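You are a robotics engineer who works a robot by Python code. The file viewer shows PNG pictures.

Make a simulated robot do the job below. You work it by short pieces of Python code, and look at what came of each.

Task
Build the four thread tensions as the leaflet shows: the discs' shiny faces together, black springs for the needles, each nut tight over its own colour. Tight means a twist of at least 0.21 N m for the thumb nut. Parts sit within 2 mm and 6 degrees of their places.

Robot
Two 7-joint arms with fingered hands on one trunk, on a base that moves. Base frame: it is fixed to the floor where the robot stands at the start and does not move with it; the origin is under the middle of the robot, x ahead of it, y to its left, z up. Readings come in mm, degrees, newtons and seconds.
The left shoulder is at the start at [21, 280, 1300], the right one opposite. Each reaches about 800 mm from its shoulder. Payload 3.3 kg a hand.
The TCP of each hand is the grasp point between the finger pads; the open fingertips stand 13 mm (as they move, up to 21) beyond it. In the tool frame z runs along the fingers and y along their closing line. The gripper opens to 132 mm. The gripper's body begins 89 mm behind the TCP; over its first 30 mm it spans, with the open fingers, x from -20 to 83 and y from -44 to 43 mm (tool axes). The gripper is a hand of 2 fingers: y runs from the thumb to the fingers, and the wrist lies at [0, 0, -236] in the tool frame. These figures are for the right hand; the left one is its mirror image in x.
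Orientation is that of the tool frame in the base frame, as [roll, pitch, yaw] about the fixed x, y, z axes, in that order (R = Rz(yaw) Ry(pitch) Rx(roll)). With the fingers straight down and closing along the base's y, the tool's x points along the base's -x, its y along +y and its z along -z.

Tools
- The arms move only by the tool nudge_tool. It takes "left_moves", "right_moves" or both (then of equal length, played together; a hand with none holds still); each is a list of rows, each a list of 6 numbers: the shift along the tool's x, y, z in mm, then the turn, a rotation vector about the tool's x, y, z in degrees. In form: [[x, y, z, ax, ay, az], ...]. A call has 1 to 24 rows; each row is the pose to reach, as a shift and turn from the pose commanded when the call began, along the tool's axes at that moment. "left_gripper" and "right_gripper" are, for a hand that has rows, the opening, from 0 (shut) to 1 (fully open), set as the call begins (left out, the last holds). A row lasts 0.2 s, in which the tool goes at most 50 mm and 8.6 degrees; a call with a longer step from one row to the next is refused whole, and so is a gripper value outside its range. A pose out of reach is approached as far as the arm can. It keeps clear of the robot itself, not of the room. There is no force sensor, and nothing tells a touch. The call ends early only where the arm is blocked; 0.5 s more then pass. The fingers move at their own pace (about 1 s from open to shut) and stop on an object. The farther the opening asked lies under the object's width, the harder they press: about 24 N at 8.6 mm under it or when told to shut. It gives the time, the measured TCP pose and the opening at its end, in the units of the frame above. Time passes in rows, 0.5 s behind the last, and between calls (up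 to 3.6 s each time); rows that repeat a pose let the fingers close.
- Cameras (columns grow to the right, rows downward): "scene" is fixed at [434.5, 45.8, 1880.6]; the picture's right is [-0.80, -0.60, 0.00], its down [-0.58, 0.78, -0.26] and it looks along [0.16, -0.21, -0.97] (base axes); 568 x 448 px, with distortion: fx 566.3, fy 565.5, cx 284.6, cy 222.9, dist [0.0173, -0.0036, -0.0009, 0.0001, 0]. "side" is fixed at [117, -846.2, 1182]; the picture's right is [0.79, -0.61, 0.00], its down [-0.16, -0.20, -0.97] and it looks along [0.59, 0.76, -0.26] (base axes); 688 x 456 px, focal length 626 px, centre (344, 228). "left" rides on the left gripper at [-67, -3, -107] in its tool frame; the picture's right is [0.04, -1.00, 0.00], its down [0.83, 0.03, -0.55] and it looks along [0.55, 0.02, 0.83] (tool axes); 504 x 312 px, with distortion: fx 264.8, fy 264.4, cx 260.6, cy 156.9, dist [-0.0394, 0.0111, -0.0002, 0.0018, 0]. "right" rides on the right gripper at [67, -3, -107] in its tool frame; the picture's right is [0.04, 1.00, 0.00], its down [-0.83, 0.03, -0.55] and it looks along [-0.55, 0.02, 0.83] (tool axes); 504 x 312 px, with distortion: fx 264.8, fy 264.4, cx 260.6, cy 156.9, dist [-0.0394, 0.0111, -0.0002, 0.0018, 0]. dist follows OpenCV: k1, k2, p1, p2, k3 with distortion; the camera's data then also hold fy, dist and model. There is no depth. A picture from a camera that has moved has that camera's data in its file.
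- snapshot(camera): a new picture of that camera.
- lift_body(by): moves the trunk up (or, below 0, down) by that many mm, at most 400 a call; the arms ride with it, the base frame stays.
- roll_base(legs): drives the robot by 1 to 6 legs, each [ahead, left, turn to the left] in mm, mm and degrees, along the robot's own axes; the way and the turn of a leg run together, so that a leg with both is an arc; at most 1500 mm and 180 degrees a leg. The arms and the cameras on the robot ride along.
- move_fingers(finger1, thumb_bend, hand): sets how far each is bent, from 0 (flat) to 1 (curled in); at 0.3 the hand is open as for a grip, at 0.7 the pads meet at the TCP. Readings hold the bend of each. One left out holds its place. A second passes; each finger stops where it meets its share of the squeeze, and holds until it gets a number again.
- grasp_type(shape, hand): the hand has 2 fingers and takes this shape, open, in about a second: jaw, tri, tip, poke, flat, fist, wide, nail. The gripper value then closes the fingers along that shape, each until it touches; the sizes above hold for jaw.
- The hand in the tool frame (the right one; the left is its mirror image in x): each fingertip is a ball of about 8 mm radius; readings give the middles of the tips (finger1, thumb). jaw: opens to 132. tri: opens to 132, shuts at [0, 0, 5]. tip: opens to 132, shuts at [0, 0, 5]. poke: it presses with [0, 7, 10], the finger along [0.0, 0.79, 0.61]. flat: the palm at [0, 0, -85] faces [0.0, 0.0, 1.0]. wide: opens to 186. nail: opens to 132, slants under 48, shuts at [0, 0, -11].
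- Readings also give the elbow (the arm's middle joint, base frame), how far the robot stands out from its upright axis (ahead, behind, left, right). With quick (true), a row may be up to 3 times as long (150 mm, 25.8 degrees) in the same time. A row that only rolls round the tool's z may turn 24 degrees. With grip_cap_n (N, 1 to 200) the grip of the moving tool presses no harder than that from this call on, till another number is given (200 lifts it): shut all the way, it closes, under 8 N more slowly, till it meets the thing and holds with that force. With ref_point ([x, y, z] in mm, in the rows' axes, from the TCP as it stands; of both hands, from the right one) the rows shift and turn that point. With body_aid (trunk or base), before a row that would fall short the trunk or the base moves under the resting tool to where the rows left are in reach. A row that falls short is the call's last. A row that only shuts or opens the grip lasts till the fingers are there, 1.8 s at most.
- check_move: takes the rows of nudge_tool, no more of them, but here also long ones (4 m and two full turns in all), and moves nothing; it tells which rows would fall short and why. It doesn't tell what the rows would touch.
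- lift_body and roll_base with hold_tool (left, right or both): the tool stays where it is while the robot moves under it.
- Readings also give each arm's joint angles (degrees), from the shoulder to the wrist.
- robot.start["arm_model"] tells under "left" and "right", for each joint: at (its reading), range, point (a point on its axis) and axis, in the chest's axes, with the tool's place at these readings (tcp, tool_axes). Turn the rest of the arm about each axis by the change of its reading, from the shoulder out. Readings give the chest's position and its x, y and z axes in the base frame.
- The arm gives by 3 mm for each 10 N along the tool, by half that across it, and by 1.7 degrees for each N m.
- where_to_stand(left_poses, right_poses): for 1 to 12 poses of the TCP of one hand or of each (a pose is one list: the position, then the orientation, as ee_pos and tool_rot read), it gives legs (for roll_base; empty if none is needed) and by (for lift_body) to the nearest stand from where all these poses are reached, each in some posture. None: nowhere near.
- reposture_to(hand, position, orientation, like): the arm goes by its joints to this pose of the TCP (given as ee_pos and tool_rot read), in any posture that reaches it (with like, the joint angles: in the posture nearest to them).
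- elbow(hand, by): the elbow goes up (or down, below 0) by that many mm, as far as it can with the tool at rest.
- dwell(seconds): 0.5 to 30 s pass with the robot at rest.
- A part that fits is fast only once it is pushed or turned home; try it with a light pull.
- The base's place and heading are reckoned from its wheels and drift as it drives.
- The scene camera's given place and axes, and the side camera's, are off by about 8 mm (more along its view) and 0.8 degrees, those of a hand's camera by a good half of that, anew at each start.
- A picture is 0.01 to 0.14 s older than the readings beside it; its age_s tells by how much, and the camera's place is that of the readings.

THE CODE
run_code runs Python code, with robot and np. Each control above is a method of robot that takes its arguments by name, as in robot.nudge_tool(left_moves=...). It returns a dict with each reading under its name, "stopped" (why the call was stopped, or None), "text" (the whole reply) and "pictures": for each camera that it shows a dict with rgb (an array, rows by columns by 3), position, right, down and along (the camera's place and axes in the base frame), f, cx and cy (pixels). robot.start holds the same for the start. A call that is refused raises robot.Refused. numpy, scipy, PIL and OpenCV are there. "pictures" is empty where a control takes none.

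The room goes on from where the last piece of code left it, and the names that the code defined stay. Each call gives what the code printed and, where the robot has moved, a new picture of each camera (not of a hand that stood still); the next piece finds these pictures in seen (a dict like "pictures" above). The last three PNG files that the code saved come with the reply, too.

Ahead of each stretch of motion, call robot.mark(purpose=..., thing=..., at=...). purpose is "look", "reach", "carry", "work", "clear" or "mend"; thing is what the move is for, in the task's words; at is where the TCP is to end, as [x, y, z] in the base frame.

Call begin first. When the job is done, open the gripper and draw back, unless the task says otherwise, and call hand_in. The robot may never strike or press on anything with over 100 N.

Request:
begin()

```text
The code runs in /workdir/runs/start0.
time_s: 0.0
left_ee_pos: [346.5, -4.9, 1126.5]
left_tool_rot: [-179.9, -0.1, 180.0]
left_width: 132.1
left_shape: jaw
left_bend: [0.3, 0.3]
left_fingertips: [[0.2, 73.2, 5.9], [-0.9, -75.0, 5.2]]
left_joint angles: [126.7, -12.2, -107.6, 81.9, -69.1, 38.4, -84.2]
left_elbow: [248.6, 191.5, 1457.0]
right_ee_pos: [380.9, -373.8, 1146.1]
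right_tool_rot: [-180.0, -0.1, -180.0]
right_width: 132.0
right_shape: jaw
right_bend: [0.3, 0.3]
right_fingertips: [[0.2, 73.6, 4.5], [0.0, -74.0, 5.9]]
right_joint angles: [-30.4, 145.7, 27.8, 104.0, -59.4, 39.1, 54.3]
right_elbow: [171.5, -433.5, 1498.8]
trunk travel left (down, up): [-581.0, 180.0]
robot x, y, heading: [-0.1, -0.7, 0.2]
stands out: [438.0, 280.0, 340.0, 511.0]
chest position: [6.2, -2.1, 1300.4]
chest axes: [[0.9999, 0.0, -0.0102], [0.0, 1.0, 0.0018], [0.0102, -0.0018, 0.9999]]
at 0 s; pictures: scene, right, left, side
```

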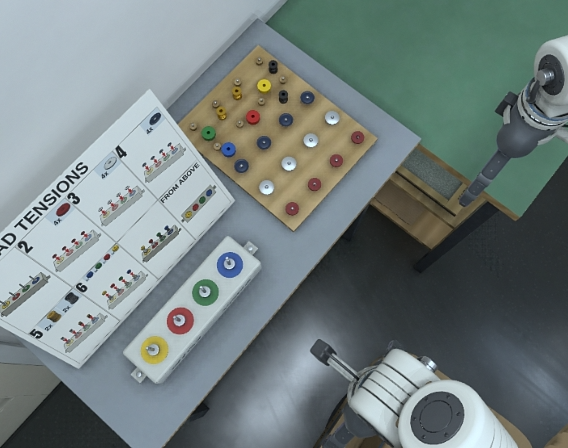

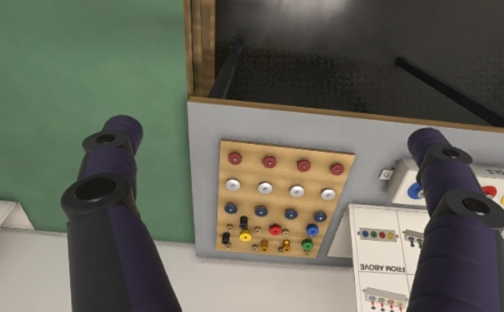

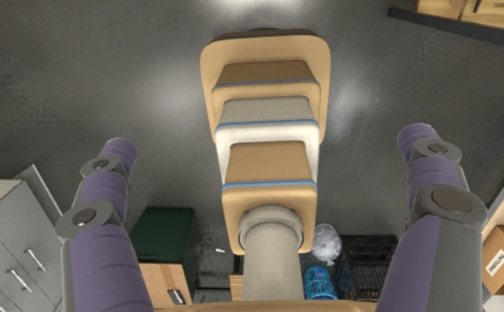

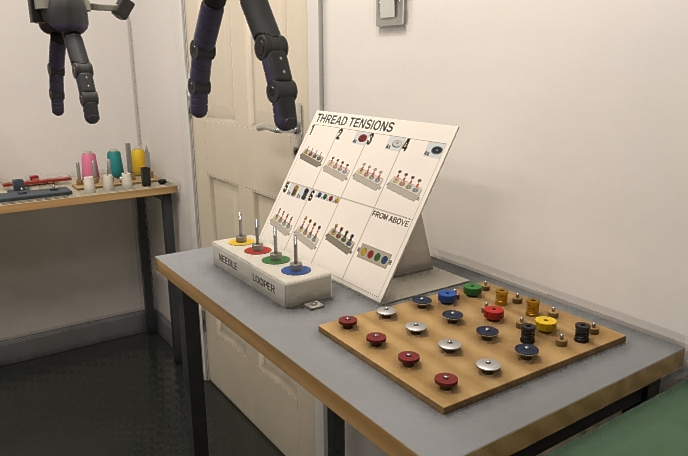

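```python
import numpy as np, cv2
from PIL import Image
S=robot.start
print(S.keys())
for k,v in S['pictures'].items():
    print(k,{a:(b if a!='rgb' else b.shape) for a,b in v.items()})
print(S['arm_model'])
def crop(p,x0,y0,x1,y1,s,name):
    im=p['rgb'] if isinstance(p,dict) else p
    Image.fromarray(im[y0:y1,x0:x1]).resize(((x1-x0)*s,(y1-y0)*s),Image.BICUBIC).save(name)
crop(S['pictures']['scene'],0,80,250,380,4,'a.png')
crop(S['pictures']['scene'],170,35,390,240,5,'b.png')
crop(S['pictures']['side'],200,100,470,320,5,'c.png')
```

```text
dict_keys(['stopped', 'text', 'time_s', 'left_ee_pos', 'left_tool_rot', 'left_width', 'left_shape', 'left_bend', 'left_fingertips', 'left_joint angles', 'left_elbow', 'right_ee_pos', 'right_tool_rot', 'right_width', 'right_shape', 'right_bend', 'right_fingertips', 'right_joint angles', 'right_elbow', 'trunk travel left (down, up)', 'robot x, y, heading', 'stands out', 'chest position', 'chest axes', 'pictures', 'arm_model'])
scene {'position': array([ 434.5,   45.8, 1880.6]), 'right': array([-0.8032, -0.5957,  0.    ]), 'down': array([-0.5752,  0.7755, -0.2604]), 'along': array([ 0.1551, -0.2091, -0.9655]), 'f': 566.3, 'cx': 284.6, 'cy': 222.9, 'fy': 565.5, 'dist': array([ 0.0173, -0.0036, -0.0009,  0.0001,  0.    ]), 'model': 'radial', 'age_s': 0.056, 'rgb': (448, 568, 3)}
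right {'position': array([ 312.9, -375.8, 1253. ]), 'right': array([-4.120e-02,  9.992e-01,  3.000e-04]), 'down': array([0.8333, 0.0342, 0.5517]), 'along': array([ 0.5513,  0.0229, -0.834 ]), 'f': 264.8, 'cx': 260.6, 'cy': 156.9, 'fy': 264.4, 'dist': array([-0.0394,  0.0111, -0.0002,  0.0018,  0.    ]), 'model': 'radial', 'age_s': 0.037, 'rgb': (312, 504, 3)}
left {'position': array([ 413. ,   -7.8, 1234.4]), 'right': array([-0.0413, -0.9992, -0.0011]), 'down': array([-0.832 ,  0.0338,  0.5538]), 'along': array([-0.5533,  0.0238, -0.8326]), 'f': 264.8, 'cx': 260.6, 'cy': 156.9, 'fy': 264.4, 'dist': array([-0.0394,  0.0111, -0.0002,  0.0018,  0.    ]), 'model': 'radial', 'age_s': 0.048, 'rgb': (312, 504, 3)}
side {'position': array([ 117. , -846.2, 1182. ]), 'right': array([ 0.791 , -0.6118,  0.    ]), 'down': array([-0.1565, -0.2023, -0.9667]), 'along': array([ 0.5915,  0.7647, -0.2558]), 'f': 626.4, 'cx': 344.0, 'cy': 228.0, 'age_s': 0.093, 'rgb': (456, 688, 3)}
{'left': {'at': [126.68, -12.2, -107.62, 81.95, -69.07, 38.43, -84.2], 'range': [[-66.0, 170.0], [-23.0, 147.0], [-147.0, 147.0], [2.0, 144.0], [-84.0, 84.0], [-115.0, 115.0], [-172.0, 172.0]], 'point': [[15.5, 216.5, 0.5], [15.5, 282.6, 0.4], [83.8, 264.2, 51.7], [243.7, 195.0, 161.1], [291.3, 4.2, 124.5], [335.8, -0.4, 69.6], [336.5, -0.6, 14.6]], 'axis': [[0.0, -1.0, 0.0018], [-0.6001, 0.0015, 0.7999], [-0.7818, 0.2102, -0.587], [0.6231, 0.2945, -0.7245], [-0.7713, 0.0776, -0.6318], [0.1013, 0.9949, -0.0015], [-0.0129, 0.0028, 0.9999]], 'slides': [False, False, False, False, False, False, False], 'tcp': [338.8, -1.1, -166.7], 'tool_axes': [[-0.9999, 0.0002, -0.0129], [0.0002, 1.0, -0.0028], [0.0129, -0.0028, -0.9999]]}, 'right': {'at': [-30.42, 145.74, 27.79, 104.05, -59.43, 39.14, 54.27], 'range': [[-66.0, 170.0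], [-23.0, 147.0], [-147.0, 147.0], [2.0, 144.0], [-84.0, 84.0], [-115.0, 115.0], [-172.0, 172.0]], 'point': [[15.5, -211.8, 1.3], [15.5, -277.9, 1.4], [51.8, -326.9, 63.9], [162.0, -430.5, 203.5], [331.8, -342.3, 145.2], [368.8, -368.6, 90.8], [369.5, -368.8, 35.8]], 'axis': [[0.0, -1.0, 0.0018], [-0.8641, 0.0009, 0.5034], [0.416, -0.5616, 0.7152], [-0.1522, 0.7324, 0.6637], [0.6212, -0.4514, 0.6406], [0.5845, 0.8114, 0.005], [0.0128, -0.003, -0.9999]], 'slides': [False, False, False, False, False, False, False], 'tcp': [371.8, -369.3, -145.5], 'tool_axes': [[-0.9999, 0.0006, -0.0128], [0.0006, 1.0, -0.003], [0.0128, -0.003, -0.9999]]}}
at 0 s; pictures: a.png, b.png, c.png
```

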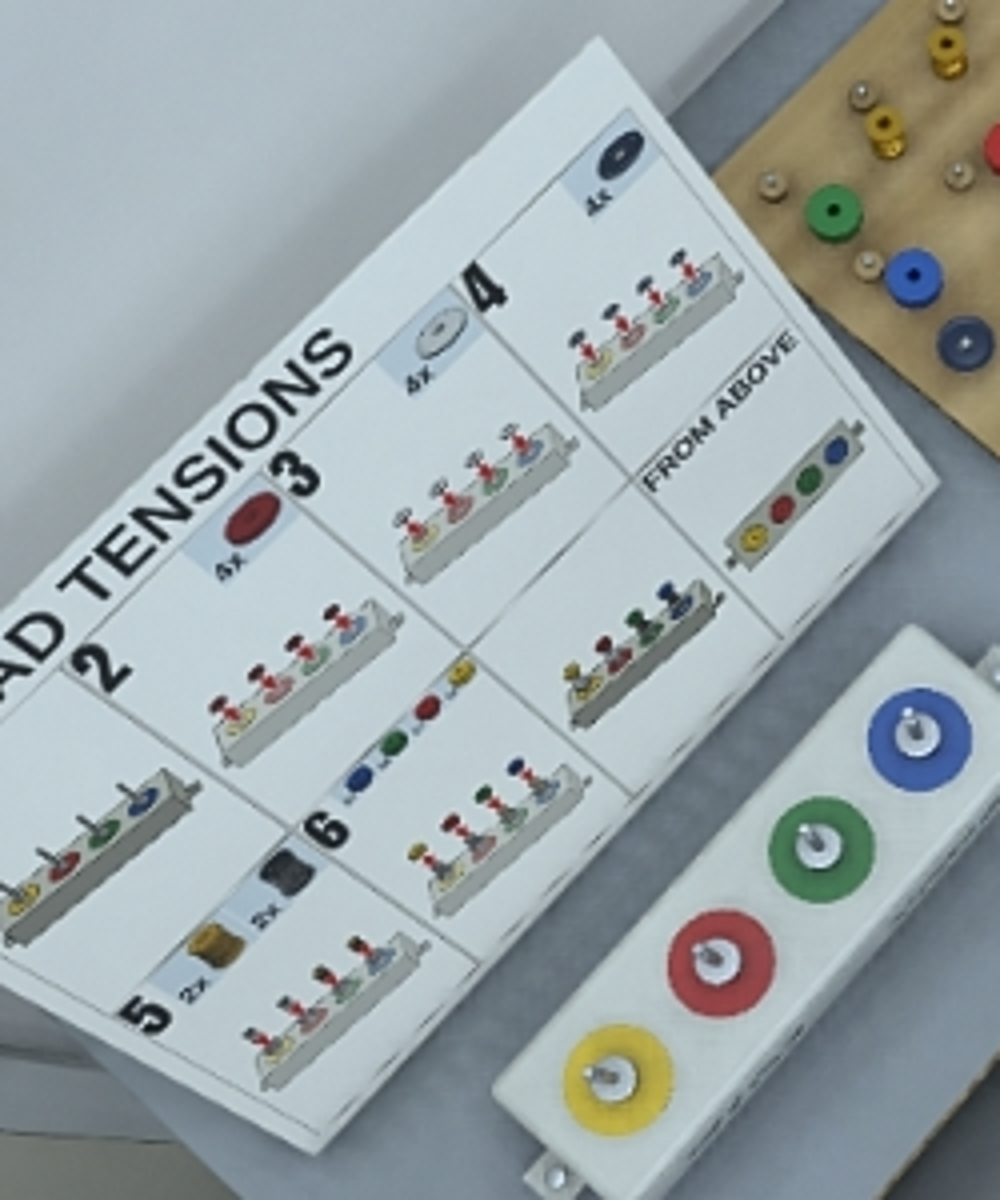

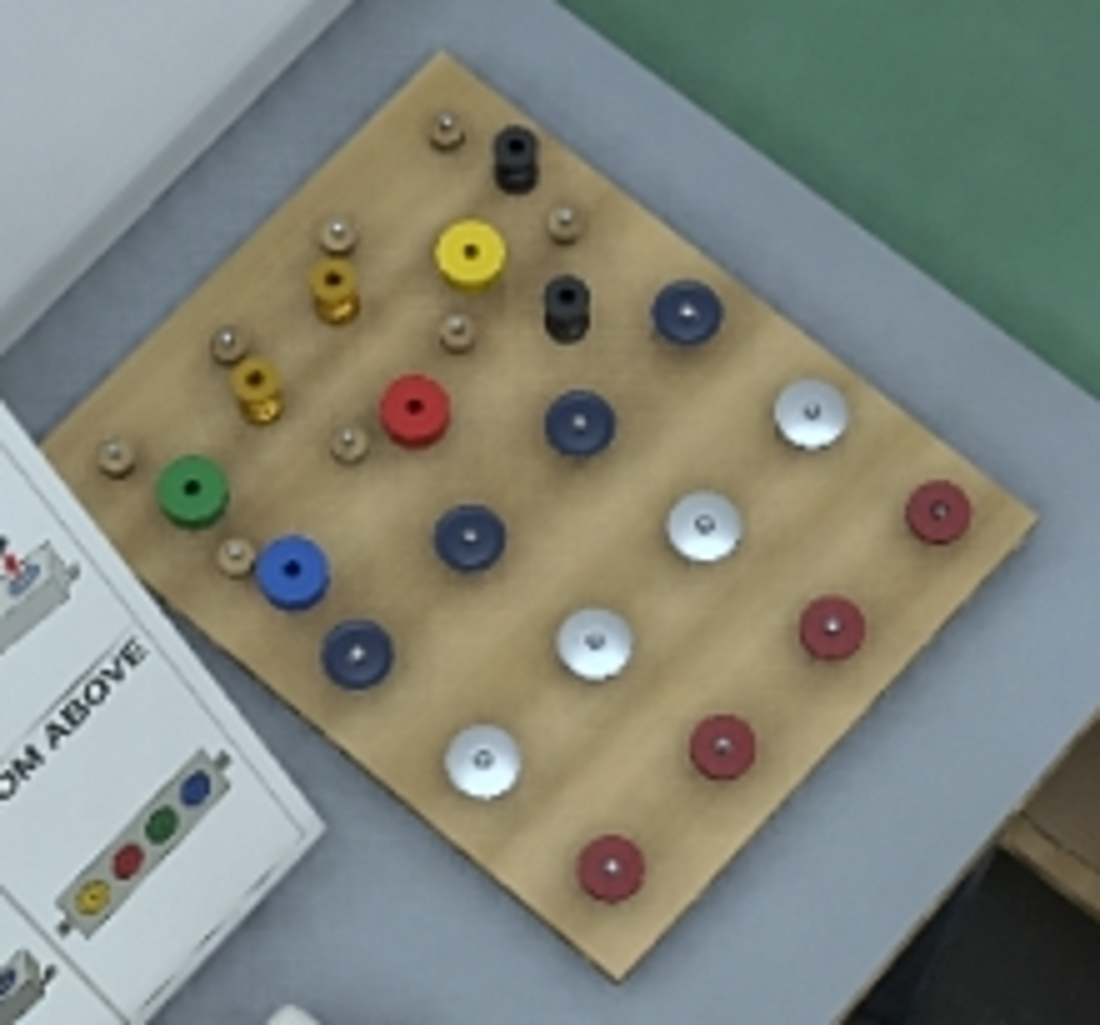

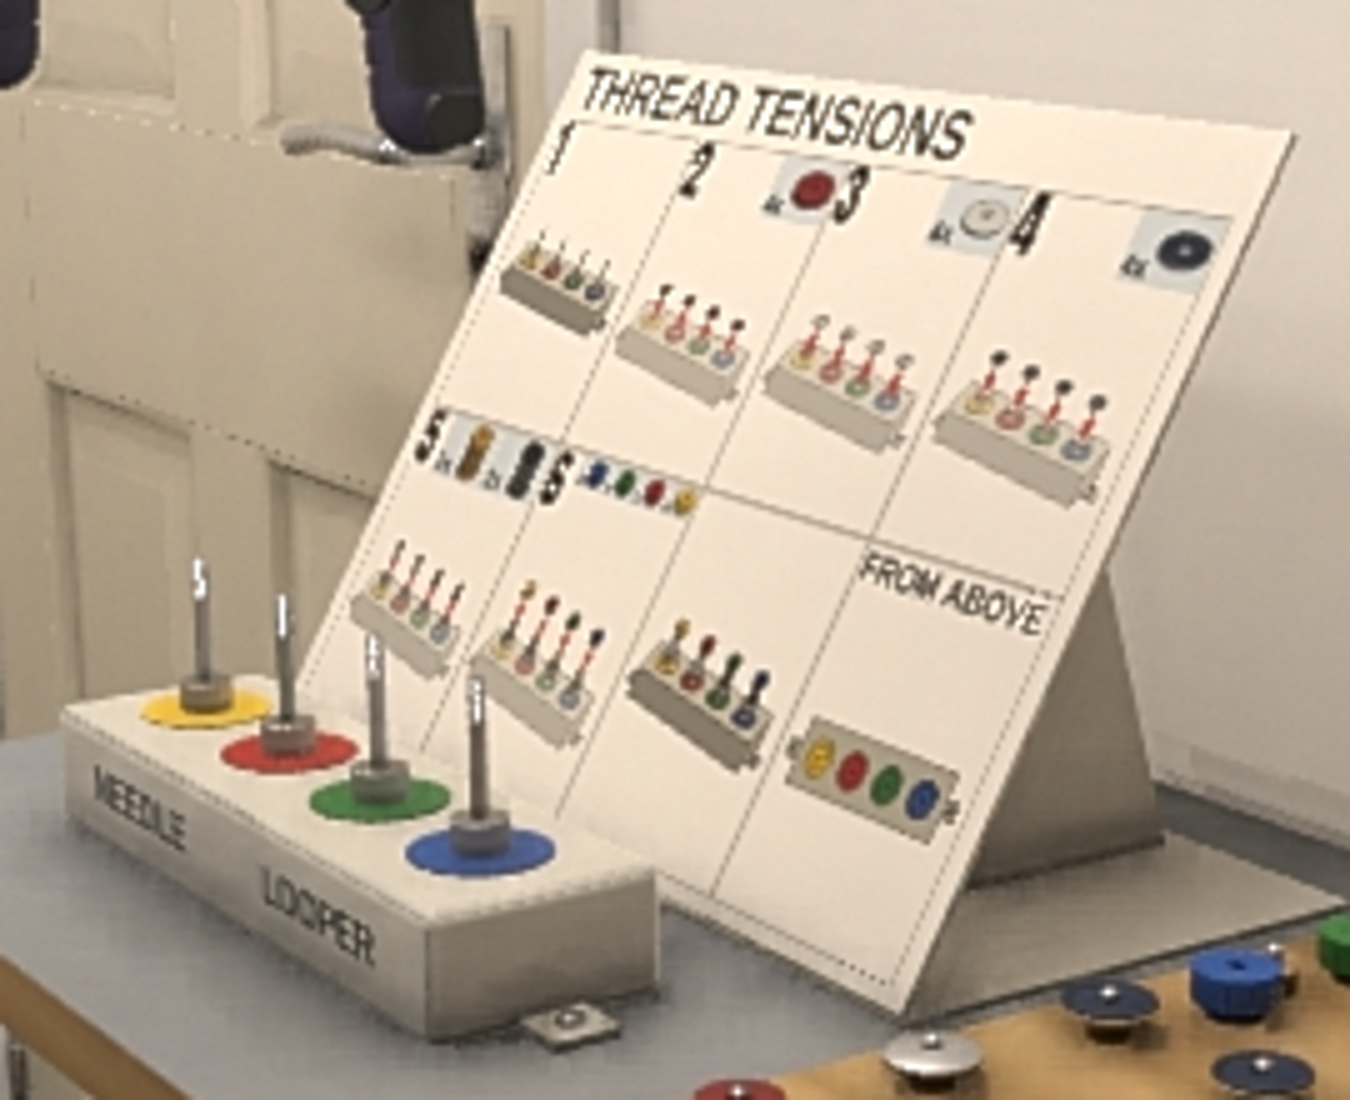

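```python
crop(S['pictures']['side'],310,270,470,400,8,'a.png')
crop(S['pictures']['side'],460,270,630,400,8,'b.png')
crop(S['pictures']['right'],200,130,504,312,4,'c.png')
```

```text
at 0 s; pictures: a.png, b.png, c.png
```

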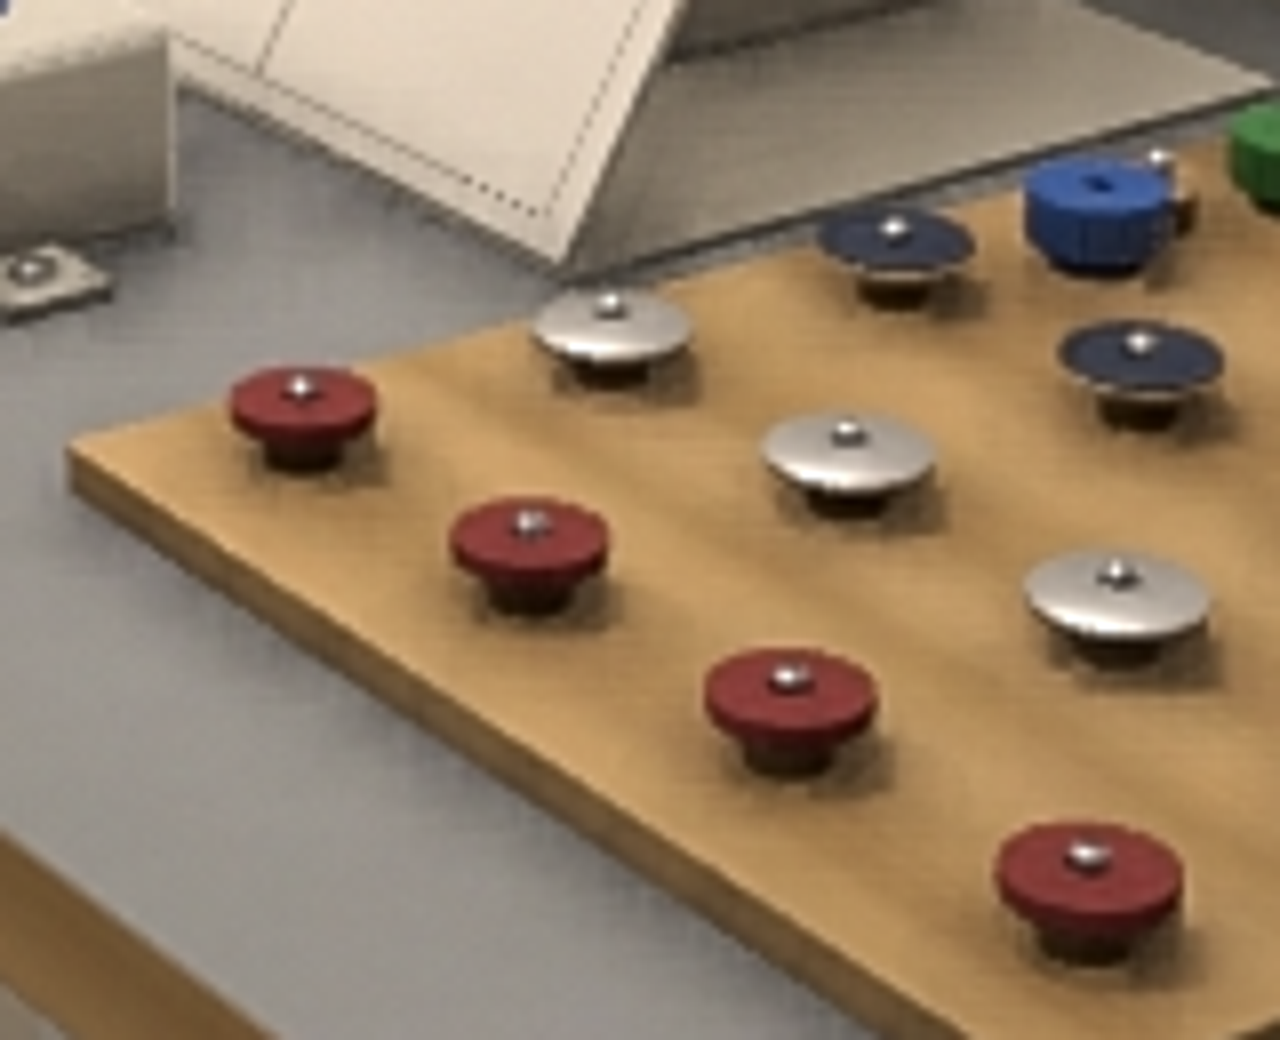

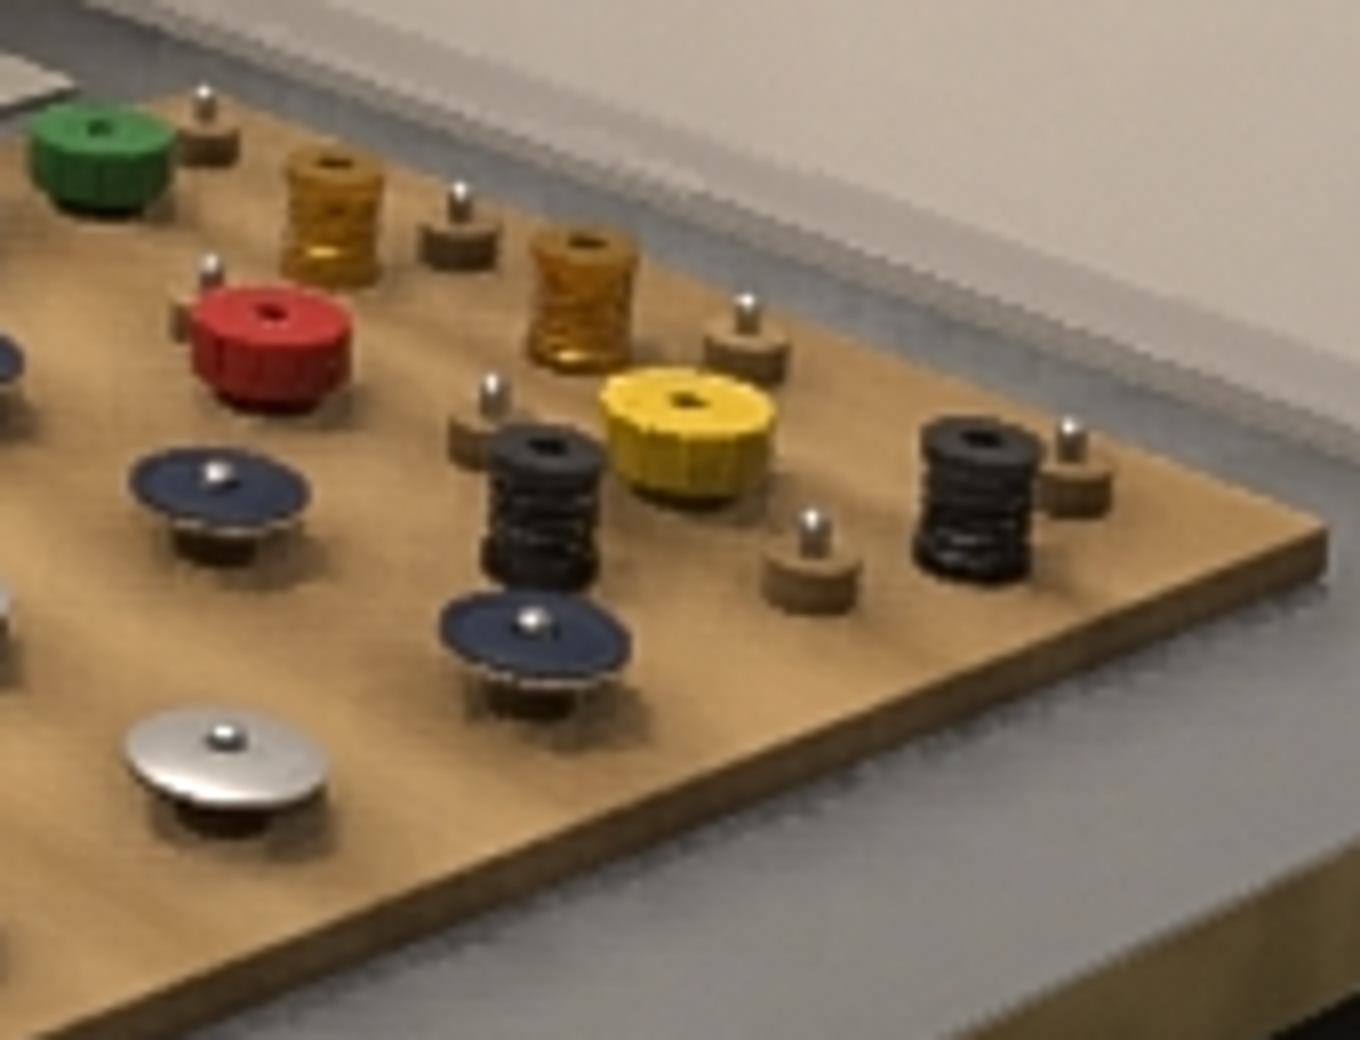

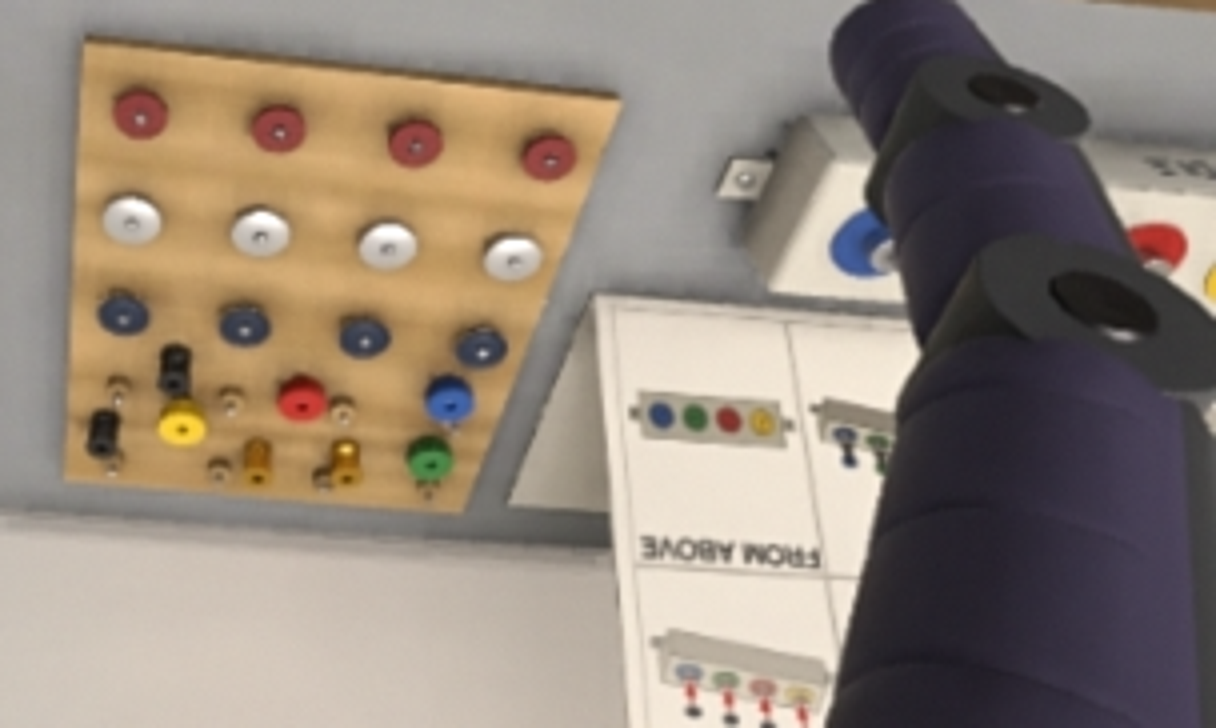

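```python
from scipy.spatial.transform import Rotation as Rot
from scipy.optimize import least_squares
np.set_printoptions(precision=2,suppress=True,linewidth=160)
def camR(p):
    R=np.array([p['right'],p['down'],p['along']],float)
    u,_,vt=np.linalg.svd(R); return u@vt
def K(p): return np.array([[p['f'],0,p['cx']],[0,p.get('fy',p['f']),p['cy']],[0,0,1.]])
def D(p): return np.array(p.get('dist',np.zeros(5)),float)
def proj(p,X):
    X=np.atleast_2d(np.array(X,float)); R=camR(p)
    Xc=(X-p['position'])@R.T
    uv,_=cv2.projectPoints(Xc,np.zeros(3),np.zeros(3),K(p),D(p))
    return uv.reshape(-1,2)
def ray(p,uv):
    n=cv2.undistortPoints(np.array(uv,float).reshape(-1,1,2),K(p),D(p)).reshape(-1,2)
    d=np.c_[n,np.ones(len(n))]@camR(p)
    return d/np.linalg.norm(d,axis=1)[:,None]
def onz(p,uv,z):
    d=ray(p,uv); t=(z-p['position'][2])/d[:,2]
    return p['position']+d*t[:,None]
def tri(obs):
    A=np.zeros((3,3));b=np.zeros(3)
    for p,uv in obs:
        d=ray(p,uv)[0];M=np.eye(3)-np.outer(d,d);A+=M;b+=M@p['position']
    X=np.linalg.solve(A,b)
    return X,[np.round(proj(p,X)[0]-uv,1) for p,uv in obs]
def un(x0,y0,s): return lambda X,Y:np.array([x0+(X+.5)/s-.5,y0+(Y+.5)/s-.5])
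sb=un(170,35,5); sa=un(0,80,4); da=un(310,270,8); db=un(460,270,8); dc=un(200,100,5); rc=un(200,130,4)
P0=S['pictures']
F={ # scene, side, right
'w0':(sb(939,511),da(1088,853),rc(141,117)),
'w1':(sb(832,626),da(790,677),rc(279,132)),
'w2':(sb(722,746),da(531,521),rc(416,146)),
'w3':(sb(612,867),da(302,386),rc(550,160)),
's0':(sb(812,411),db(227,736),rc(132,223)),
's1':(sb(705,524),da(1118,572),rc(261,236)),
's2':(sb(595,641),da(848,431),rc(388,248)),
's3':(sb(484,759),da(610,304),rc(514,260)),
'd0':(sb(688,312),db(534,620),rc(123,317)),
'd1':(sb(580,423),db(217,474),rc(245,329)),
'd2':(sb(470,537),da(1139,342),rc(365,340)),
'd3':(sb(357,653),da(894,227),rc(482,350)),
'nY':(sb(470,251),db(687,400),rc(183,428)),
'nR':(sb(414,406),db(271,312),rc(303,403)),
'nG':(sb(192,487),db(100,127),rc(431,464)),
'nB':(sb(292,568),da(1098,182),rc(451,404)),
'k0':(sb(516,146),db(982,438),rc(101,448)),
'k1':(sb(567,296),db(547,446),rc(174,382)),
'g0':(sb(333,279),db(587,242),rc(257,476)),
'g1':(sb(255,378),db(336,162),rc(347,477)),
'bc0':(sb(1038,517),None,rc(85,40)),
'bc1':(sb(619,980),da(68,447),rc(621,98)),
'bc2':(sb(442,50),db(1326,522),rc(64,480)),
'pB':(sa(908,714),dc(476,678),None),
'pG':(sa(803,832),dc(374,636),None),
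'pR':(sa(699,950),dc(283,595),None),
'pY':(sa(592,1072),dc(200,558),None),
'cB':(sa(917,734),dc(480,820),None),
'cG':(sa(818,847),dc(380,770),None),
'cR':(sa(718,961),dc(287,725),None),
'cY':(sa(616,1078),dc(205,683),None),
'lf_tr':(sa(598,36),dc(1294,131),None),
'lf_br':(sa(938,483),dc(902,1016),rc(596,296)),
'ear':(sa(1000,668),dc(569,1015),rc(745,179)),
}
X0={}
for k,v in F.items():
    obs=[(P0[c],uv) for c,uv in zip(['scene','side','right'],v) if uv is not None]
    X,e=tri(obs);X0[k]=X;print(k,X,e)
```

```text
w0 [ 593.37 -411.27  840.04] [array([ 0.1, -1.9]), array([-2.8,  1.8]), array([0.7, 0.5])]
w1 [ 599.1  -345.73  839.96] [array([ 0.1, -1.7]), array([-2. ,  1.5]), array([0.8, 0.4])]
w2 [ 604.66 -279.49  839.95] [array([ 0. , -1.6]), array([-1.7,  1.4]), array([0.8, 0.4])]
w3 [ 609.6  -213.87  840.49] [array([-0.1, -1.4]), array([-1.3,  1.1]), array([0.7, 0.3])]
s0 [ 658.92 -416.86  839.62] [array([ 0.2, -1.9]), array([-2.8,  2. ]), array([0.6, 0.6])]
s1 [ 664.36 -351.15  840.06] [array([ 0.2, -1.7]), array([-2.1,  1.7]), array([0.7, 0.6])]
s2 [ 669.86 -285.25  839.91] [array([ 0.2, -1.6]), array([-1.7,  1.6]), array([0.8, 0.6])]
s3 [ 674.92 -219.5   840.68] [array([ 0.1, -1.3]), array([-1.4,  1.4]), array([0.7, 0.6])]
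d0 [ 724.11 -422.5   840.83] [array([ 0.3, -2. ]), array([-2.6,  2.2]), array([0.7, 0.7])]
d1 [ 729.91 -356.51  840.77] [array([ 0.2, -1.7]), array([-1.9,  1.7]), array([0.7, 0.5])]
d2 [ 735.27 -290.55  841.2 ] [array([ 0.2, -1.5]), array([-1.5,  1.5]), array([0.7, 0.5])]
d3 [ 740.86 -224.86  841.19] [array([ 0.2, -1.3]), array([-1.1,  1.4]), array([0.8, 0.6])]
nY [ 810.01 -389.81  843.7 ] [array([ 0.2, -1.6]), array([-2.2,  2. ]), array([0.4, 0.7])]
nR [ 786.3  -321.35  843.44] [array([ 0.3, -1.4]), array([-1.8,  1.9]), array([0.5, 0.9])]
nG [ 835.23 -240.53  844.36] [array([ 0.2, -1.3]), array([-1.1,  1.4]), array([0.6, 0.5])]
nB [ 782.25 -236.81  844.13] [array([ 0.1, -1.2]), array([-1.2,  1.4]), array([0.5, 0.6])]
k0 [ 821.57 -436.91  849.99] [array([ 0.4, -2. ]), array([-2.3,  2. ]), array([0.6, 0.5])]
k1 [ 764.58 -394.75  849.37] [array([ 0.3, -1.7]), array([-2.2,  1.9]), array([0.5, 0.7])]
g0 [ 844.45 -344.6   849.72] [array([ 0.3, -1.7]), array([-1.8,  2. ]), array([0.6, 0.8])]
g1 [ 842.3  -290.96  850.08] [array([ 0.2, -1.4]), array([-1.4,  1.6]), array([0.6, 0.7])]
bc0 [ 561.25 -438.81  821.42] [array([ 0.1, -0.7]), array([ 0.6, -0.5])]
bc1 [ 582.59 -181.86  825.58] [array([-0.1, -1. ]), array([-1.4,  0.9]), array([0.3, 0.5])]
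bc2 [ 881.69 -464.83  828.21] [array([ 0.4, -2. ]), array([-2.4,  2.2]), array([0.6, 0.6])]
pB [632.51 -52.37 920.5 ] [array([-0.2, -0.6]), array([-0.7,  0.2])]
pG [636.77  14.7  919.53] [array([-0.2, -0.4]), array([-0.5,  0.1])]
pR [640.23  79.7  920.22] [array([-0.2, -0.3]), array([-0.3,  0.1])]
pY [643.57 144.76 920.8 ] [array([-0.1, -0.2]), array([-0.2,  0. ])]
cB [633.08 -52.24 873.77] [array([-0.2, -0.5]), array([-0.6,  0.2])]
cG [637.1   14.38 873.28] [array([-0.3, -0.5]), array([-0.6,  0.1])]
cR [640.36  80.18 873.23] [array([-0.1, -0.2]), array([-0.3,  0.1])]
cY [643.79 145.43 873.56] [array([-0.1, -0.2]), array([-0.2,  0. ])]
lf_tr [ 860.27 -175.38 1085.66] [array([-0.1, -0.7]), array([-0.6,  0.3])]
lf_br [ 713.33 -163.14  822.31] [array([-0.3, -1.4]), array([-1.2,  0.5]), array([ 0.4, -0.2])]
ear [ 629.68 -105.83  824.73] [array([ 0.2, -0.2]), array([-0.3,  0.6]), array([0.3, 0.5])]
at 0 s; pictures: none, as the robot has not moved
```

```python
print('edge',onz(P0['scene'],[(420,136),(368,199),(262,323),(163,446),(262,18)],820))
print('edge r',onz(P0['right'],[(188,101),(500,133)],820))
print('leaflet',onz(P0['scene'],[(79.5,368),(234.5,200.5)],822))
for z in (0,200,300): print('base',z,onz(P0['left'],[(265,33),(203,52),(328,45)],z))
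print('legs',onz(P0['right'],[(238,42),(400,62)],0))
down=[180,0,180]
poses=[list(X0[k][:2])+[842]+down for k in ['w0','w3','k0','g0','nG']]+[list(X0[k][:2])+[z]+down for k in ['pB','pY'] for z in (880,950)]
print(robot.where_to_stand(right_poses=poses))
AM=S['arm_model']
def fk(hand,q,chestp,chestR):
    m=AM[hand];R=np.eye(3);t=np.zeros(3);pts=[]
    for i in range(7):
        a=np.array(m['axis'][i]);a=a/np.linalg.norm(a);p=np.array(m['point'][i])
        pts.append(R@p+t)
        Ri=Rot.from_rotvec(a*np.radians(q[i]-m['at'][i])).as_matrix()
        t=R@(p-Ri@p)+t;R=R@Ri
    tcp=R@np.array(m['tcp'])+t;Rt=R@np.array(m['tool_axes']).T
    return chestp+chestR@tcp,chestR@Rt,[chestp+chestR@x for x in pts]
cp=np.array(S['chest position']);cR=np.array(S['chest axes']).T
for h in ('left','right'):
    o=fk(h,S[h+'_joint angles'],cp,cR);print(o[0],o[1],np.array(o[2]))
```

```text
edge [[ 493.62 -493.02  820.  ]
 [ 502.47 -320.38  820.  ]
 [ 523.99   -4.62  820.  ]
 [ 534.51  268.02  820.  ]
 [ 915.01 -520.73  820.  ]]
edge r [[ 488.35 -494.14  820.  ]
 [ 526.47   85.32  820.  ]]
leaflet [[ 740.08  255.67  822.  ]
 [ 710.37 -161.6   822.  ]]
base 0 [[ 231.38  -17.39    0.  ]
 [ 165.41  261.37    0.  ]
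 [ 171.72 -292.43    0.  ]]
base 200 [[ 260.8   -15.83  200.  ]
 [ 205.53  217.76  200.  ]
 [ 210.81 -246.31  200.  ]]
base 300 [[ 275.52  -15.06  300.  ]
 [ 225.58  195.95  300.  ]
 [ 230.36 -223.26  300.  ]]
legs [[ 534.21 -467.03    0.  ]
 [ 587.37  281.19    0.  ]]
{'stopped': None, 'text': 'legs: [[225.0, -75.0, 0.0], [0.0, 0.0, 60.0]]\nby: 0.0', 'legs': [[225.0, -75.0, 0.0], [0.0, 0.0, 60.0]], 'by': 0.0, 'pictures': {}}
[ 343.6    -3.01 1130.55] [[-1. -0.  0.]
 [-0.  1. -0.]
 [-0. -0. -1.]] [[  21.7   214.4  1301.13]
 [  21.7   280.5  1301.15]
 [  90.5   262.01 1351.74]
 [ 251.46  192.61 1459.44]
 [ 298.78    1.86 1422.19]
 [ 342.75   -2.63 1366.86]
 [ 342.95   -2.75 1311.86]]
[ 377.   -371.18 1150.7 ] [[-1.  0.  0.]
 [ 0.  1. -0.]
 [-0. -0. -1.]] [[  21.71 -213.9  1301.16]
 [  21.71 -280.   1301.14]
 [  58.61 -329.17 1363.16]
 [ 170.13 -433.14 1501.42]
 [ 339.46 -344.92 1441.8 ]
 [ 375.96 -371.08 1387.  ]
 [ 376.2  -371.14 1332.  ]]
at 0 s; pictures: scene, side
```

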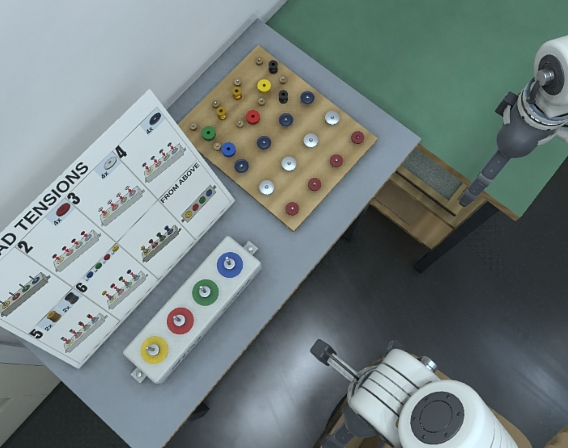

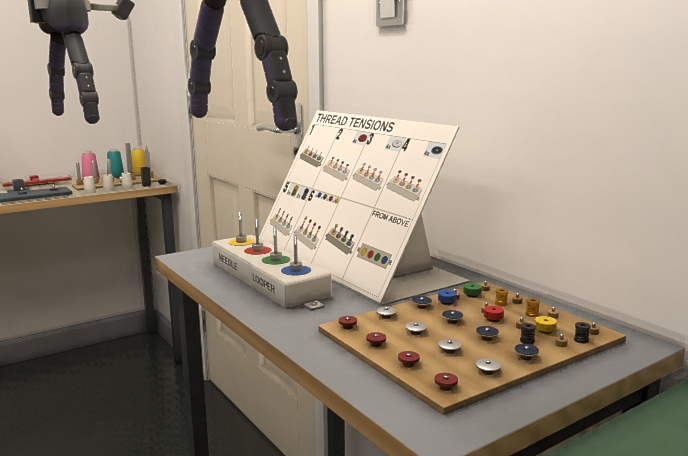

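```python
print('leg green',onz(P0['scene'],[(420,270)],0), onz(P0['scene'],[(432,247),(375,210)],200),onz(P0['scene'],[(517,220),(425,147)],780))
print('wood r',onz(P0['right'],[(215,10),(215,90)],200))
rng=np.array(AM['right']['range'])
def Rdown(yaw): return Rot.from_euler('xyz',[180,0,yaw],degrees=True).as_matrix()
def ik(pos,Rt,cp,cR,q0,w=0.02):
    mid=rng.mean(1);half=(rng[:,1]-rng[:,0])/2
    def f(q):
        p,R,_=fk('right',q,cp,cR)
        return np.r_[p-pos,Rot.from_matrix(R@Rt.T).as_rotvec()*300,0.5*((q-mid)/half)**3]
    r=least_squares(f,np.clip(q0,rng[:,0]+1,rng[:,1]-1),bounds=(rng[:,0],rng[:,1]),max_nfev=60)
    return r.x,np.linalg.norm(r.fun[:6])
T={'w0':(593,-411,845),'w3':(610,-214,845),'k0':(822,-437,845),'g0':(845,-345,845),'nG':(835,-240,845),'pB':(633,-52,880),'pY':(644,145,880),'pYh':(644,145,950),'pBh':(633,-52,950)}
import time
t=time.time()
for (bx,by,hd,dz) in [(225,-75,60,0),(225,-75,60,-100),(250,-30,40,-100),(260,0,30,-120),(240,-50,50,-80)]:
    Rz=Rot.from_euler('z',hd,degrees=True).as_matrix()
    c=np.array([bx,by,dz])+Rz@cp;CR=Rz@cR
    print((bx,by,hd,dz),'shoulder',c+CR@np.array([15.5,-278,1.4]))
    for k,v in T.items():
        q,e=ik(np.array(v,float),Rdown(180),c,CR,np.array([20,70,20,80,-30,40,50.]))
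        print('  ',k,np.round(q),round(e,1),np.round(fk('right',q,c,CR)[2][3]))
print(time.time()-t)
```

```text
leg green [[ 273.29 -500.64    0.  ]] [[ 299.89 -523.7   200.  ]
 [ 504.67 -517.86  200.  ]] [[ 239.67 -475.54  780.  ]
 [ 473.93 -498.72  780.  ]]
wood r [[ 395.31 -533.32  200.  ]
 [ 687.61 -547.32  200.  ]]
(225, -75, 60, 0) shoulder [ 478.43 -196.25 1301.14]
   w0 [ -27.   93. -104.  119.   44.  -19.   41.] 0.0 [ 725. -353. 1292.]
   w3 [ -0.  91. -68. 137. -30. -42.  82.] 0.0 [ 736. -333. 1279.]
   k0 [-58.  54.  56.  61. -75. -12.  -2.] 0.0 [ 631. -427. 1208.]
   g0 [ -0. 100. -75.  84. -14.  16.  59.] 0.0 [ 734. -335. 1326.]
   nG [  4.  95. -55.  92. -39.   3.  61.] 0.0 [ 739. -328. 1305.]
   pB [  77.   62. -108.  131.  -70.  -25.  125.] 0.0 [ 767. -185. 1254.]
   pY [  83.   29. -108.   86.  -69.   -5.  117.] 0.0 [ 713.  -27. 1261.]
   pYh [ 101.   29. -119.   96.  -66.    6.  126.] 0.0 [ 715.  -27. 1335.]
   pBh [-56. 133.  23. 141. -47. -13. 135.] 0.0 [ 750. -139. 1394.]
(225, -75, 60, -100) shoulder [ 478.43 -196.25 1201.14]
   w0 [  22.  127. -138.  134.   19.   -8.   29.] 0.0 [ 651. -386. 1341.]
   w3 [-35. 125. -49. 144.  -0. -22.  82.] 41.6 [ 746. -233. 1313.]
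   k0 [  36.  120. -104.   89.  -26.   25.   41.] 0.0 [ 671. -395. 1295.]
   g0 [ 20. 116. -81.  96. -29.  20.  54.] 0.0 [ 700. -359. 1301.]
   nG [ 11. 112. -56. 105. -42.  11.  67.] 0.0 [ 720. -336. 1289.]
   pB [-42. 147.   6. 144. -29.  -9. 136.] 0.7 [ 707. -111. 1362.]
   pY [ 106.   29. -120.   99.  -66.   10.  128.] 0.0 [ 713.  -31. 1260.]
   pYh [-66. 147.  66. 103. -74.  17. 128.] 8.6 [ 717.  -56. 1294.]
   pBh [-24. 147.   7. 144. -33.  11. 136.] 13.4 [ 677. -165. 1414.]
(250, -30, 40, -100) shoulder [ 446.68 -230.61 1201.14]
   w0 [ 17. 127. -96. 136. -12. -10.  39.] 0.0 [ 571. -452. 1346.]
   w3 [-51. 147. -17. 144.  -6. -20.  96.] 20.6 [ 709. -226. 1330.]
   k0 [ -4. 108. -44.  83. -43.  22.  37.] 0.0 [ 648. -431. 1269.]
   g0 [-32. 110. -10.  88. -47.  19.  49.] 0.0 [ 680. -393. 1268.]
   nG [-48. 120.   8.  96. -44.  15.  68.] 0.0 [ 707. -337. 1280.]
   pB [-62. 146.  46. 134. -55.  -1. 131.] 0.0 [ 718. -192. 1302.]
   pY [-66. 147.  58. 114. -52.   8. 120.] 110.1 [ 721. -181. 1290.]
   pYh [-66. 147.  71. 112. -65.  13. 121.] 94.0 [ 719. -180. 1296.]
   pBh [-49. 144.  50. 137. -58.  13. 133.] 0.0 [ 698. -221. 1350.]
(260, 0, 30, -120) shoulder [ 418.86 -231.72 1181.14]
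   w0 [ 32. 124. -78. 134. -41.  -4.  42.] 0.0 [ 488. -488. 1304.]
   w3 [-44. 147.  -5. 144. -20. -13.  97.] 9.7 [ 664. -275. 1334.]
   k0 [-39. 115.  -8.  76. -44.  29.  36.] 0.0 [ 636. -414. 1255.]
   g0 [-50. 124.   5.  81. -42.  27.  51.] 0.0 [ 664. -368. 1263.]
   nG [-56. 132.  18.  89. -44.  22.  66.] 0.0 [ 683. -324. 1268.]
   pB [-66. 147.  59. 130. -64.   4. 123.] 4.6 [ 697. -230. 1271.]
   pY [-66. 147.  63. 117. -53.   8. 114.] 136.4 [ 697. -230. 1273.]
   pYh [-66. 147.  75. 115. -64.  14. 116.] 123.6 [ 695. -229. 1278.]
   pBh [-54. 147.  62. 131. -66.  18. 125.] 0.0 [ 675. -243. 1323.]
(240, -50, 50, -80) shoulder [ 468.53 -213.41 1221.14]
   w0 [  -4.  118. -111.  134.   24.  -12.   34.] 0.0 [ 674. -388. 1333.]
   w3 [-55. 135. -26. 144.  -0. -28.  90.] 25.0 [ 746. -215. 1313.]
   k0 [ 12. 111. -79.  87. -24.  23.  44.] 0.0 [ 677. -402. 1302.]
   g0 [  2. 108. -52.  92. -39.  16.  51.] 0.0 [ 696. -385. 1289.]
   nG [-25. 106. -13. 100. -49.   8.  65.] 0.0 [ 721. -351. 1276.]
   pB [-60. 140.  35. 138. -50.  -8. 135.] 0.0 [ 740. -160. 1316.]
   pY [ 102.   17. -118.   91.  -65.   10.  124.] 0.0 [ 697.  -35. 1263.]
   pYh [-66. 147.  65. 109. -65.  13. 126.] 55.0 [ 729. -117. 1314.]
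   pBh [-45. 138.  39. 143. -55.   6. 138.] 0.0 [ 722. -196. 1366.]
12.64007019996643
at 0 s; pictures: none, as the robot has not moved
```

```python
def axes_at(hand,q):
    m=AM[hand];R=np.eye(3);t=np.zeros(3);out=[]
    for i in range(7):
        a=np.array(m['axis'][i]);a=a/np.linalg.norm(a);p=np.array(m['point'][i])
        out.append((R@p+t,R@a))
        Ri=Rot.from_rotvec(a*np.radians(q[i]-m['at'][i])).as_matrix()
        t=R@(p-Ri@p)+t;R=R@Ri
    return out,R@np.array(m['tcp'])+t,R@np.array(m['tool_axes']).T
o,tc,Rt0=axes_at('right',np.zeros(7))
for a in o: print(a)
print(tc,Rt0)
```

```text
(array([  15.5, -211.8,    1.3]), array([ 0., -1.,  0.]))
(array([  15.51, -277.9 ,    1.4 ]), array([-1., -0., -0.]))
(array([  15.76, -278.11,  -85.92]), array([ 0., -0., -1.]))
(array([  44.76, -278.49, -289.69]), array([-0., -1.,  0.]))
(array([  17.1, -278.9, -487.8]), array([-1., -0., -0.]))
(array([  17.33, -279.05, -558.65]), array([-0., -1.,  0.]))
(array([  17.5 , -279.12, -613.65]), array([ 0., -0., -1.]))
[  18.15 -279.44 -794.97] [[-0.  1.  0.]
 [ 1.  0. -0.]
 [-0.  0. -1.]]
at 0 s; pictures: none, as the robot has not moved
```

```python
Z0,TC0,RT0=axes_at('right',np.zeros(7))
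PP=np.array([a[0] for a in Z0]);AA=np.array([a[1] for a in Z0])
def sk(a): return np.array([[0,-a[2],a[1]],[a[2],0,-a[0]],[-a[1],a[0],0]])
KK=np.array([sk(a) for a in AA]);KK2=KK@KK
def fkb(Q):
    n=len(Q);R=np.tile(np.eye(3),(n,1,1));t=np.zeros((n,3));ps=[];ax=[]
    for i in range(7):
        ps.append(R@PP[i]+t);ax.append(R@AA[i])
        Ri=np.eye(3)+np.sin(Q[:,i])[:,None,None]*KK[i]+(1-np.cos(Q[:,i]))[:,None,None]*KK2[i]
        t=np.einsum('nij,nj->ni',R,PP[i]-Ri@PP[i])+t;R=R@Ri
    p=R@TC0+t;ps=np.stack(ps,1);ax=np.stack(ax,1)
    J=np.concatenate([np.cross(ax,p[:,None]-ps),ax*300],2).transpose(0,2,1)
    return p,R@RT0,J,ps
lo,hi=np.radians(rng[:,0]),np.radians(rng[:,1])
rs=np.random.default_rng(0)
def sols(pos,Rt,c,CR,n=300):
    pt=CR.T@(np.array(pos,float)-c);Rr=CR.T@Rt
    Q=rs.uniform(lo,hi,(n,7))
    for it in range(50):
        p,R,J,ps=fkb(Q)
        e=np.c_[pt-p,Rot.from_matrix(Rr@R.transpose(0,2,1)).as_rotvec()*300]
        dq=np.einsum('nji,nj->ni',J,np.linalg.solve(J@J.transpose(0,2,1)+np.eye(6)*100,e[...,None])[...,0])
        dq/=np.maximum(1,np.abs(dq).max(1)/0.5)[:,None]
        Q=np.clip(Q+dq,lo,hi)
    ok=np.linalg.norm(e,axis=1)<0.5
    return np.degrees(Q[ok]),ps[ok,3]@CR.T+c
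def report(bx,by,hd,dz,yaw=180):
    Rz=Rot.from_euler('z',hd,degrees=True).as_matrix()
    c=np.array([bx,by,dz])+Rz@cp;CR=Rz@cR
    print((bx,by,hd,dz),'shoulder',c+CR@np.array([15.5,-278,1.4]))
    for k,v in T.items():
        Q,E=sols(v,Rdown(yaw),c,CR)
        s='  %4s'%k
        for nm,m in (('N',Q[:,1]<90),('F',Q[:,1]>=90)):
            if m.any():
                mar=np.minimum(Q[m]-rng[:,0],rng[:,1]-Q[m])[:,:6].min(1);i=mar.argmax()
                s+=' | %s mar %3.0f q %s ez %4.0f..%4.0f'%(nm,mar[i],np.round(Q[m][i]).astype(int),E[m][:,2].min(),E[m][:,2].max())
        print(s)
for st in [(225,-75,60,0),(225,-75,60,50),(250,-30,40,0),(200,-100,60,-50),(260,0,30,0),(260,50,20,0)]: report(*st)
```

```text
(225, -75, 60, 0) shoulder [ 478.43 -196.25 1301.14]
    w0 | N mar  25 q [123  87 105 119  46 -20  42] ez 1009..1295 | F mar  25 q [-40  93 -91 119  45 -19  42] ez 1286..1327
    w3 | N mar   7 q [-53  56  17 137 -76 -43  81] ez 1048..1281 | F mar   7 q [-19  91 -49 137 -30 -42  82] ez 1276..1291
    k0 | N mar  35 q [135  81 112  75  25  20  73] ez 1051..1316 | F mar  49 q [-16  98 -88  76  16  21  66] ez 1207..1320
    g0 | N mar  22 q [146  76 125  85   0  17  68] ez 1039..1331 | F mar  47 q [ 27 100 -95  83 -23  15  53] ez 1176..1330
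    nG | N mar  23 q [ 82  33 124  89  61  -6 118] ez 1024..1333 | F mar  50 q [-15  97 -40  93 -34   4  63] ez 1269..1342
    pB | N mar  13 q [  77   62 -109  131  -70  -25  125] ez 1211..1337
    pY | N mar  24 q [  92   26 -123   89  -57    2  123] ez 1035..1339
   pYh | N mar  21 q [ 102   28 -122   97  -63    7  127] ez 1279..1396
   pBh | N mar   3 q [117 -13 143 141  40 -14 131] ez 1281..1421 | F mar   3 q [-51 143  11 141 -32 -14 135] ez 1352..1434
(225, -75, 60, 50) shoulder [ 478.43 -196.25 1351.14]
    w0 | N mar  34 q [ -14   85 -111  110   38  -21   47] ez 1060..1315 | F mar  34 q [135  95 103 110  35 -20  45] ez 1302..1322
    w3 | N mar  18 q [-48  69  -9 126 -43 -44  68] ez 1092..1299 | F mar   8 q [162  99 129 127 -27 -42  73] ez 1278..1286
    k0 | N mar  56 q [-10  89 -91  66  12  22  64] ez 1100..1318 | F mar  27 q [143  91 118  66  10  22  63] ez 1129..1318
    g0 | N mar  22 q [  1  26  92  65 -58 -93 -65] ez 1087..1326 | F mar  57 q [ 15  90 -89  74 -16  15  56] ez 1147..1328
    nG | N mar  49 q [ 42  86 -97  83 -35   3  59] ez 1073..1323 | F mar   2 q [168  96 145  82 -42   0  53] ez 1173..1301
    pB | N mar  22 q [  70   59 -112  122  -59  -29  116] ez 1064..1334
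    pY | N mar  27 q [  82   25 -118   80  -57   -3  116] ez 1081..1345
   pYh | N mar  23 q [  94   27 -121   91  -61    2  124] ez 1282..1405
   pBh | N mar  10 q [  81   63 -108  134  -73  -22  129] ez 1282..1411 | F mar   2 q [-64 145  10 135 -26 -20 131] ez 1430..1434
(250, -30, 40, 0) shoulder [ 446.68 -230.61 1301.14]
    w0 | N mar  22 q [130  71 123 122  19 -19  44] ez 1010..1345 | F mar  22 q [-41 107 -62 122  15 -19  43] ez 1175..1346
    w3 | N mar  12 q [ 21  73 -59 132 -72 -37  88] ez 1026..1277
    k0 | N mar  37 q [  62   87 -106   68  -47   14   26] ez 1056..1302 | F mar   4 q [-62 102  -3  72 -26  22  43] ez 1292..1313
    g0 | N mar  32 q [  76   78 -115   72  -52    8   37] ez 1048..1305
    nG | N mar  29 q [  82   68 -118   81  -54    2   54] ez 1036..1313
    pB | N mar  21 q [  92   36 -126  121  -59  -16  120] ez 1212..1342
    pY | N mar  24 q [  89    2 -121   72  -60    8  113] ez 1057..1329
   pYh | N mar  24 q [ 102    3 -123   82  -60   15  119] ez 1279..1392
   pBh | N mar  14 q [ 105   38 -124  130  -64   -7  128] ez 1281..1408
(200, -100, 60, -50) shoulder [ 453.43 -221.25 1251.14]
    w0 | N mar  16 q [ 90  71 121 128  65 -18  45] ez 1177..1315 | F mar  15 q [-48 105 -87 129  48 -17  43] ez 1266..1349
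    w3 | N mar   1 q [110  37 145 143  27 -34  89] ez 1241..1307 | F mar   1 q [-60 131 -28 143   5 -34  92] ez 1238..1319
    k0 | N mar  37 q [127  70 110  79  36  20  83] ez 1010..1311 | F mar  39 q [ -3 108 -89  82   3  25  62] ez 1177..1312
    g0 | N mar  27 q [ 98  52 120  81  55  10 105] ez 1001..1320 | F mar  43 q [ 33 104 -84  84 -40  16  49] ez 1203..1320
    nG | N mar  26 q [ 97  34 121  91  55   5 116] ez 1177..1332 | F mar  39 q [-11 101 -33  92 -45   9  64] ez 1228..1332
    pB | N mar  13 q [ 100   60 -123  131  -68  -12  127] ez 1212..1353 | F mar   7 q [-59 136  21 131 -40 -10 129] ez 1306..1367
    pY | N mar  21 q [ 100   24 -126   84  -59   12  120] ez 1210..1319
   pYh | N mar  21 q [ 111   25 -126   89  -63   19  123] ez 1274..1371
   pBh | N mar   6 q [ 114   62 -119  138  -77    1  133] ez 1277..1428 | F mar   6 q [-60 120  52 138 -72   1 133] ez 1302..1428
(260, 0, 30, 0) shoulder [ 418.86 -231.72 1301.14]
    w0 | N mar  19 q [151  73 127 119  -7 -14  42] ez 1009..1349 | F mar  26 q [  65  105 -121  118  -36  -17   33] ez 1175..1349
    w3 | N mar  16 q [ 56  68 -94 128 -67 -32  84] ez 1017..1292
    k0 | N mar  32 q [  73   72 -114   54  -52   17   20] ez 1072..1278
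    g0 | N mar  29 q [  79   63 -118   60  -54   13   33] ez 1064..1287
    nG | N mar  28 q [  82   54 -117   70  -56    6   49] ez 1049..1300
    pB | N mar  24 q [  91   30 -123  116  -60  -13  113] ez 1212..1348
    pY | N mar  16 q [  87   -7 -118   65  -63    8  104] ez 1065..1323
   pYh | N mar  18 q [ 101   -5 -121   76  -61   17  113] ez 1279..1388
   pBh | N mar  19 q [ 107   29 -126  125  -59   -3  121] ez 1281..1417
(260, 50, 20, 0) shoulder [ 376.2  -205.78 1301.14]
    w0 | N mar  21 q [ 81  23 124 105  63 -16  73] ez 1011..1330 | F mar  37 q [  64   95 -109  107  -45  -10   27] ez 1263..1351
    w3 | N mar  24 q [  75   63 -114  120  -60  -24   72] ez 1010..1308
    k0 | N mar  31 q [  42   32   34   33   22  -84 -138] ez 1129..1224
    g0 | N mar  32 q [  47   22   26   34   43  -83 -146] ez 1108..1245
    nG | N mar  27 q [  80   38 -120   48  -57   17   37] ez 1079..1273
    pB | N mar  24 q [  91   27 -122  111  -60  -10  101] ez 1212..1350
    pY | N mar  13 q [  82   -9 -109   60  -71    1   90] ez 1067..1322
   pYh | N mar  15 q [  96   -8 -113   72  -69   12  101] ez 1278..1388
   pBh | N mar  22 q [ 106   27 -125  120  -59   -1  108] ez 1281..1417
at 0 s; pictures: none, as the robot has not moved
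```

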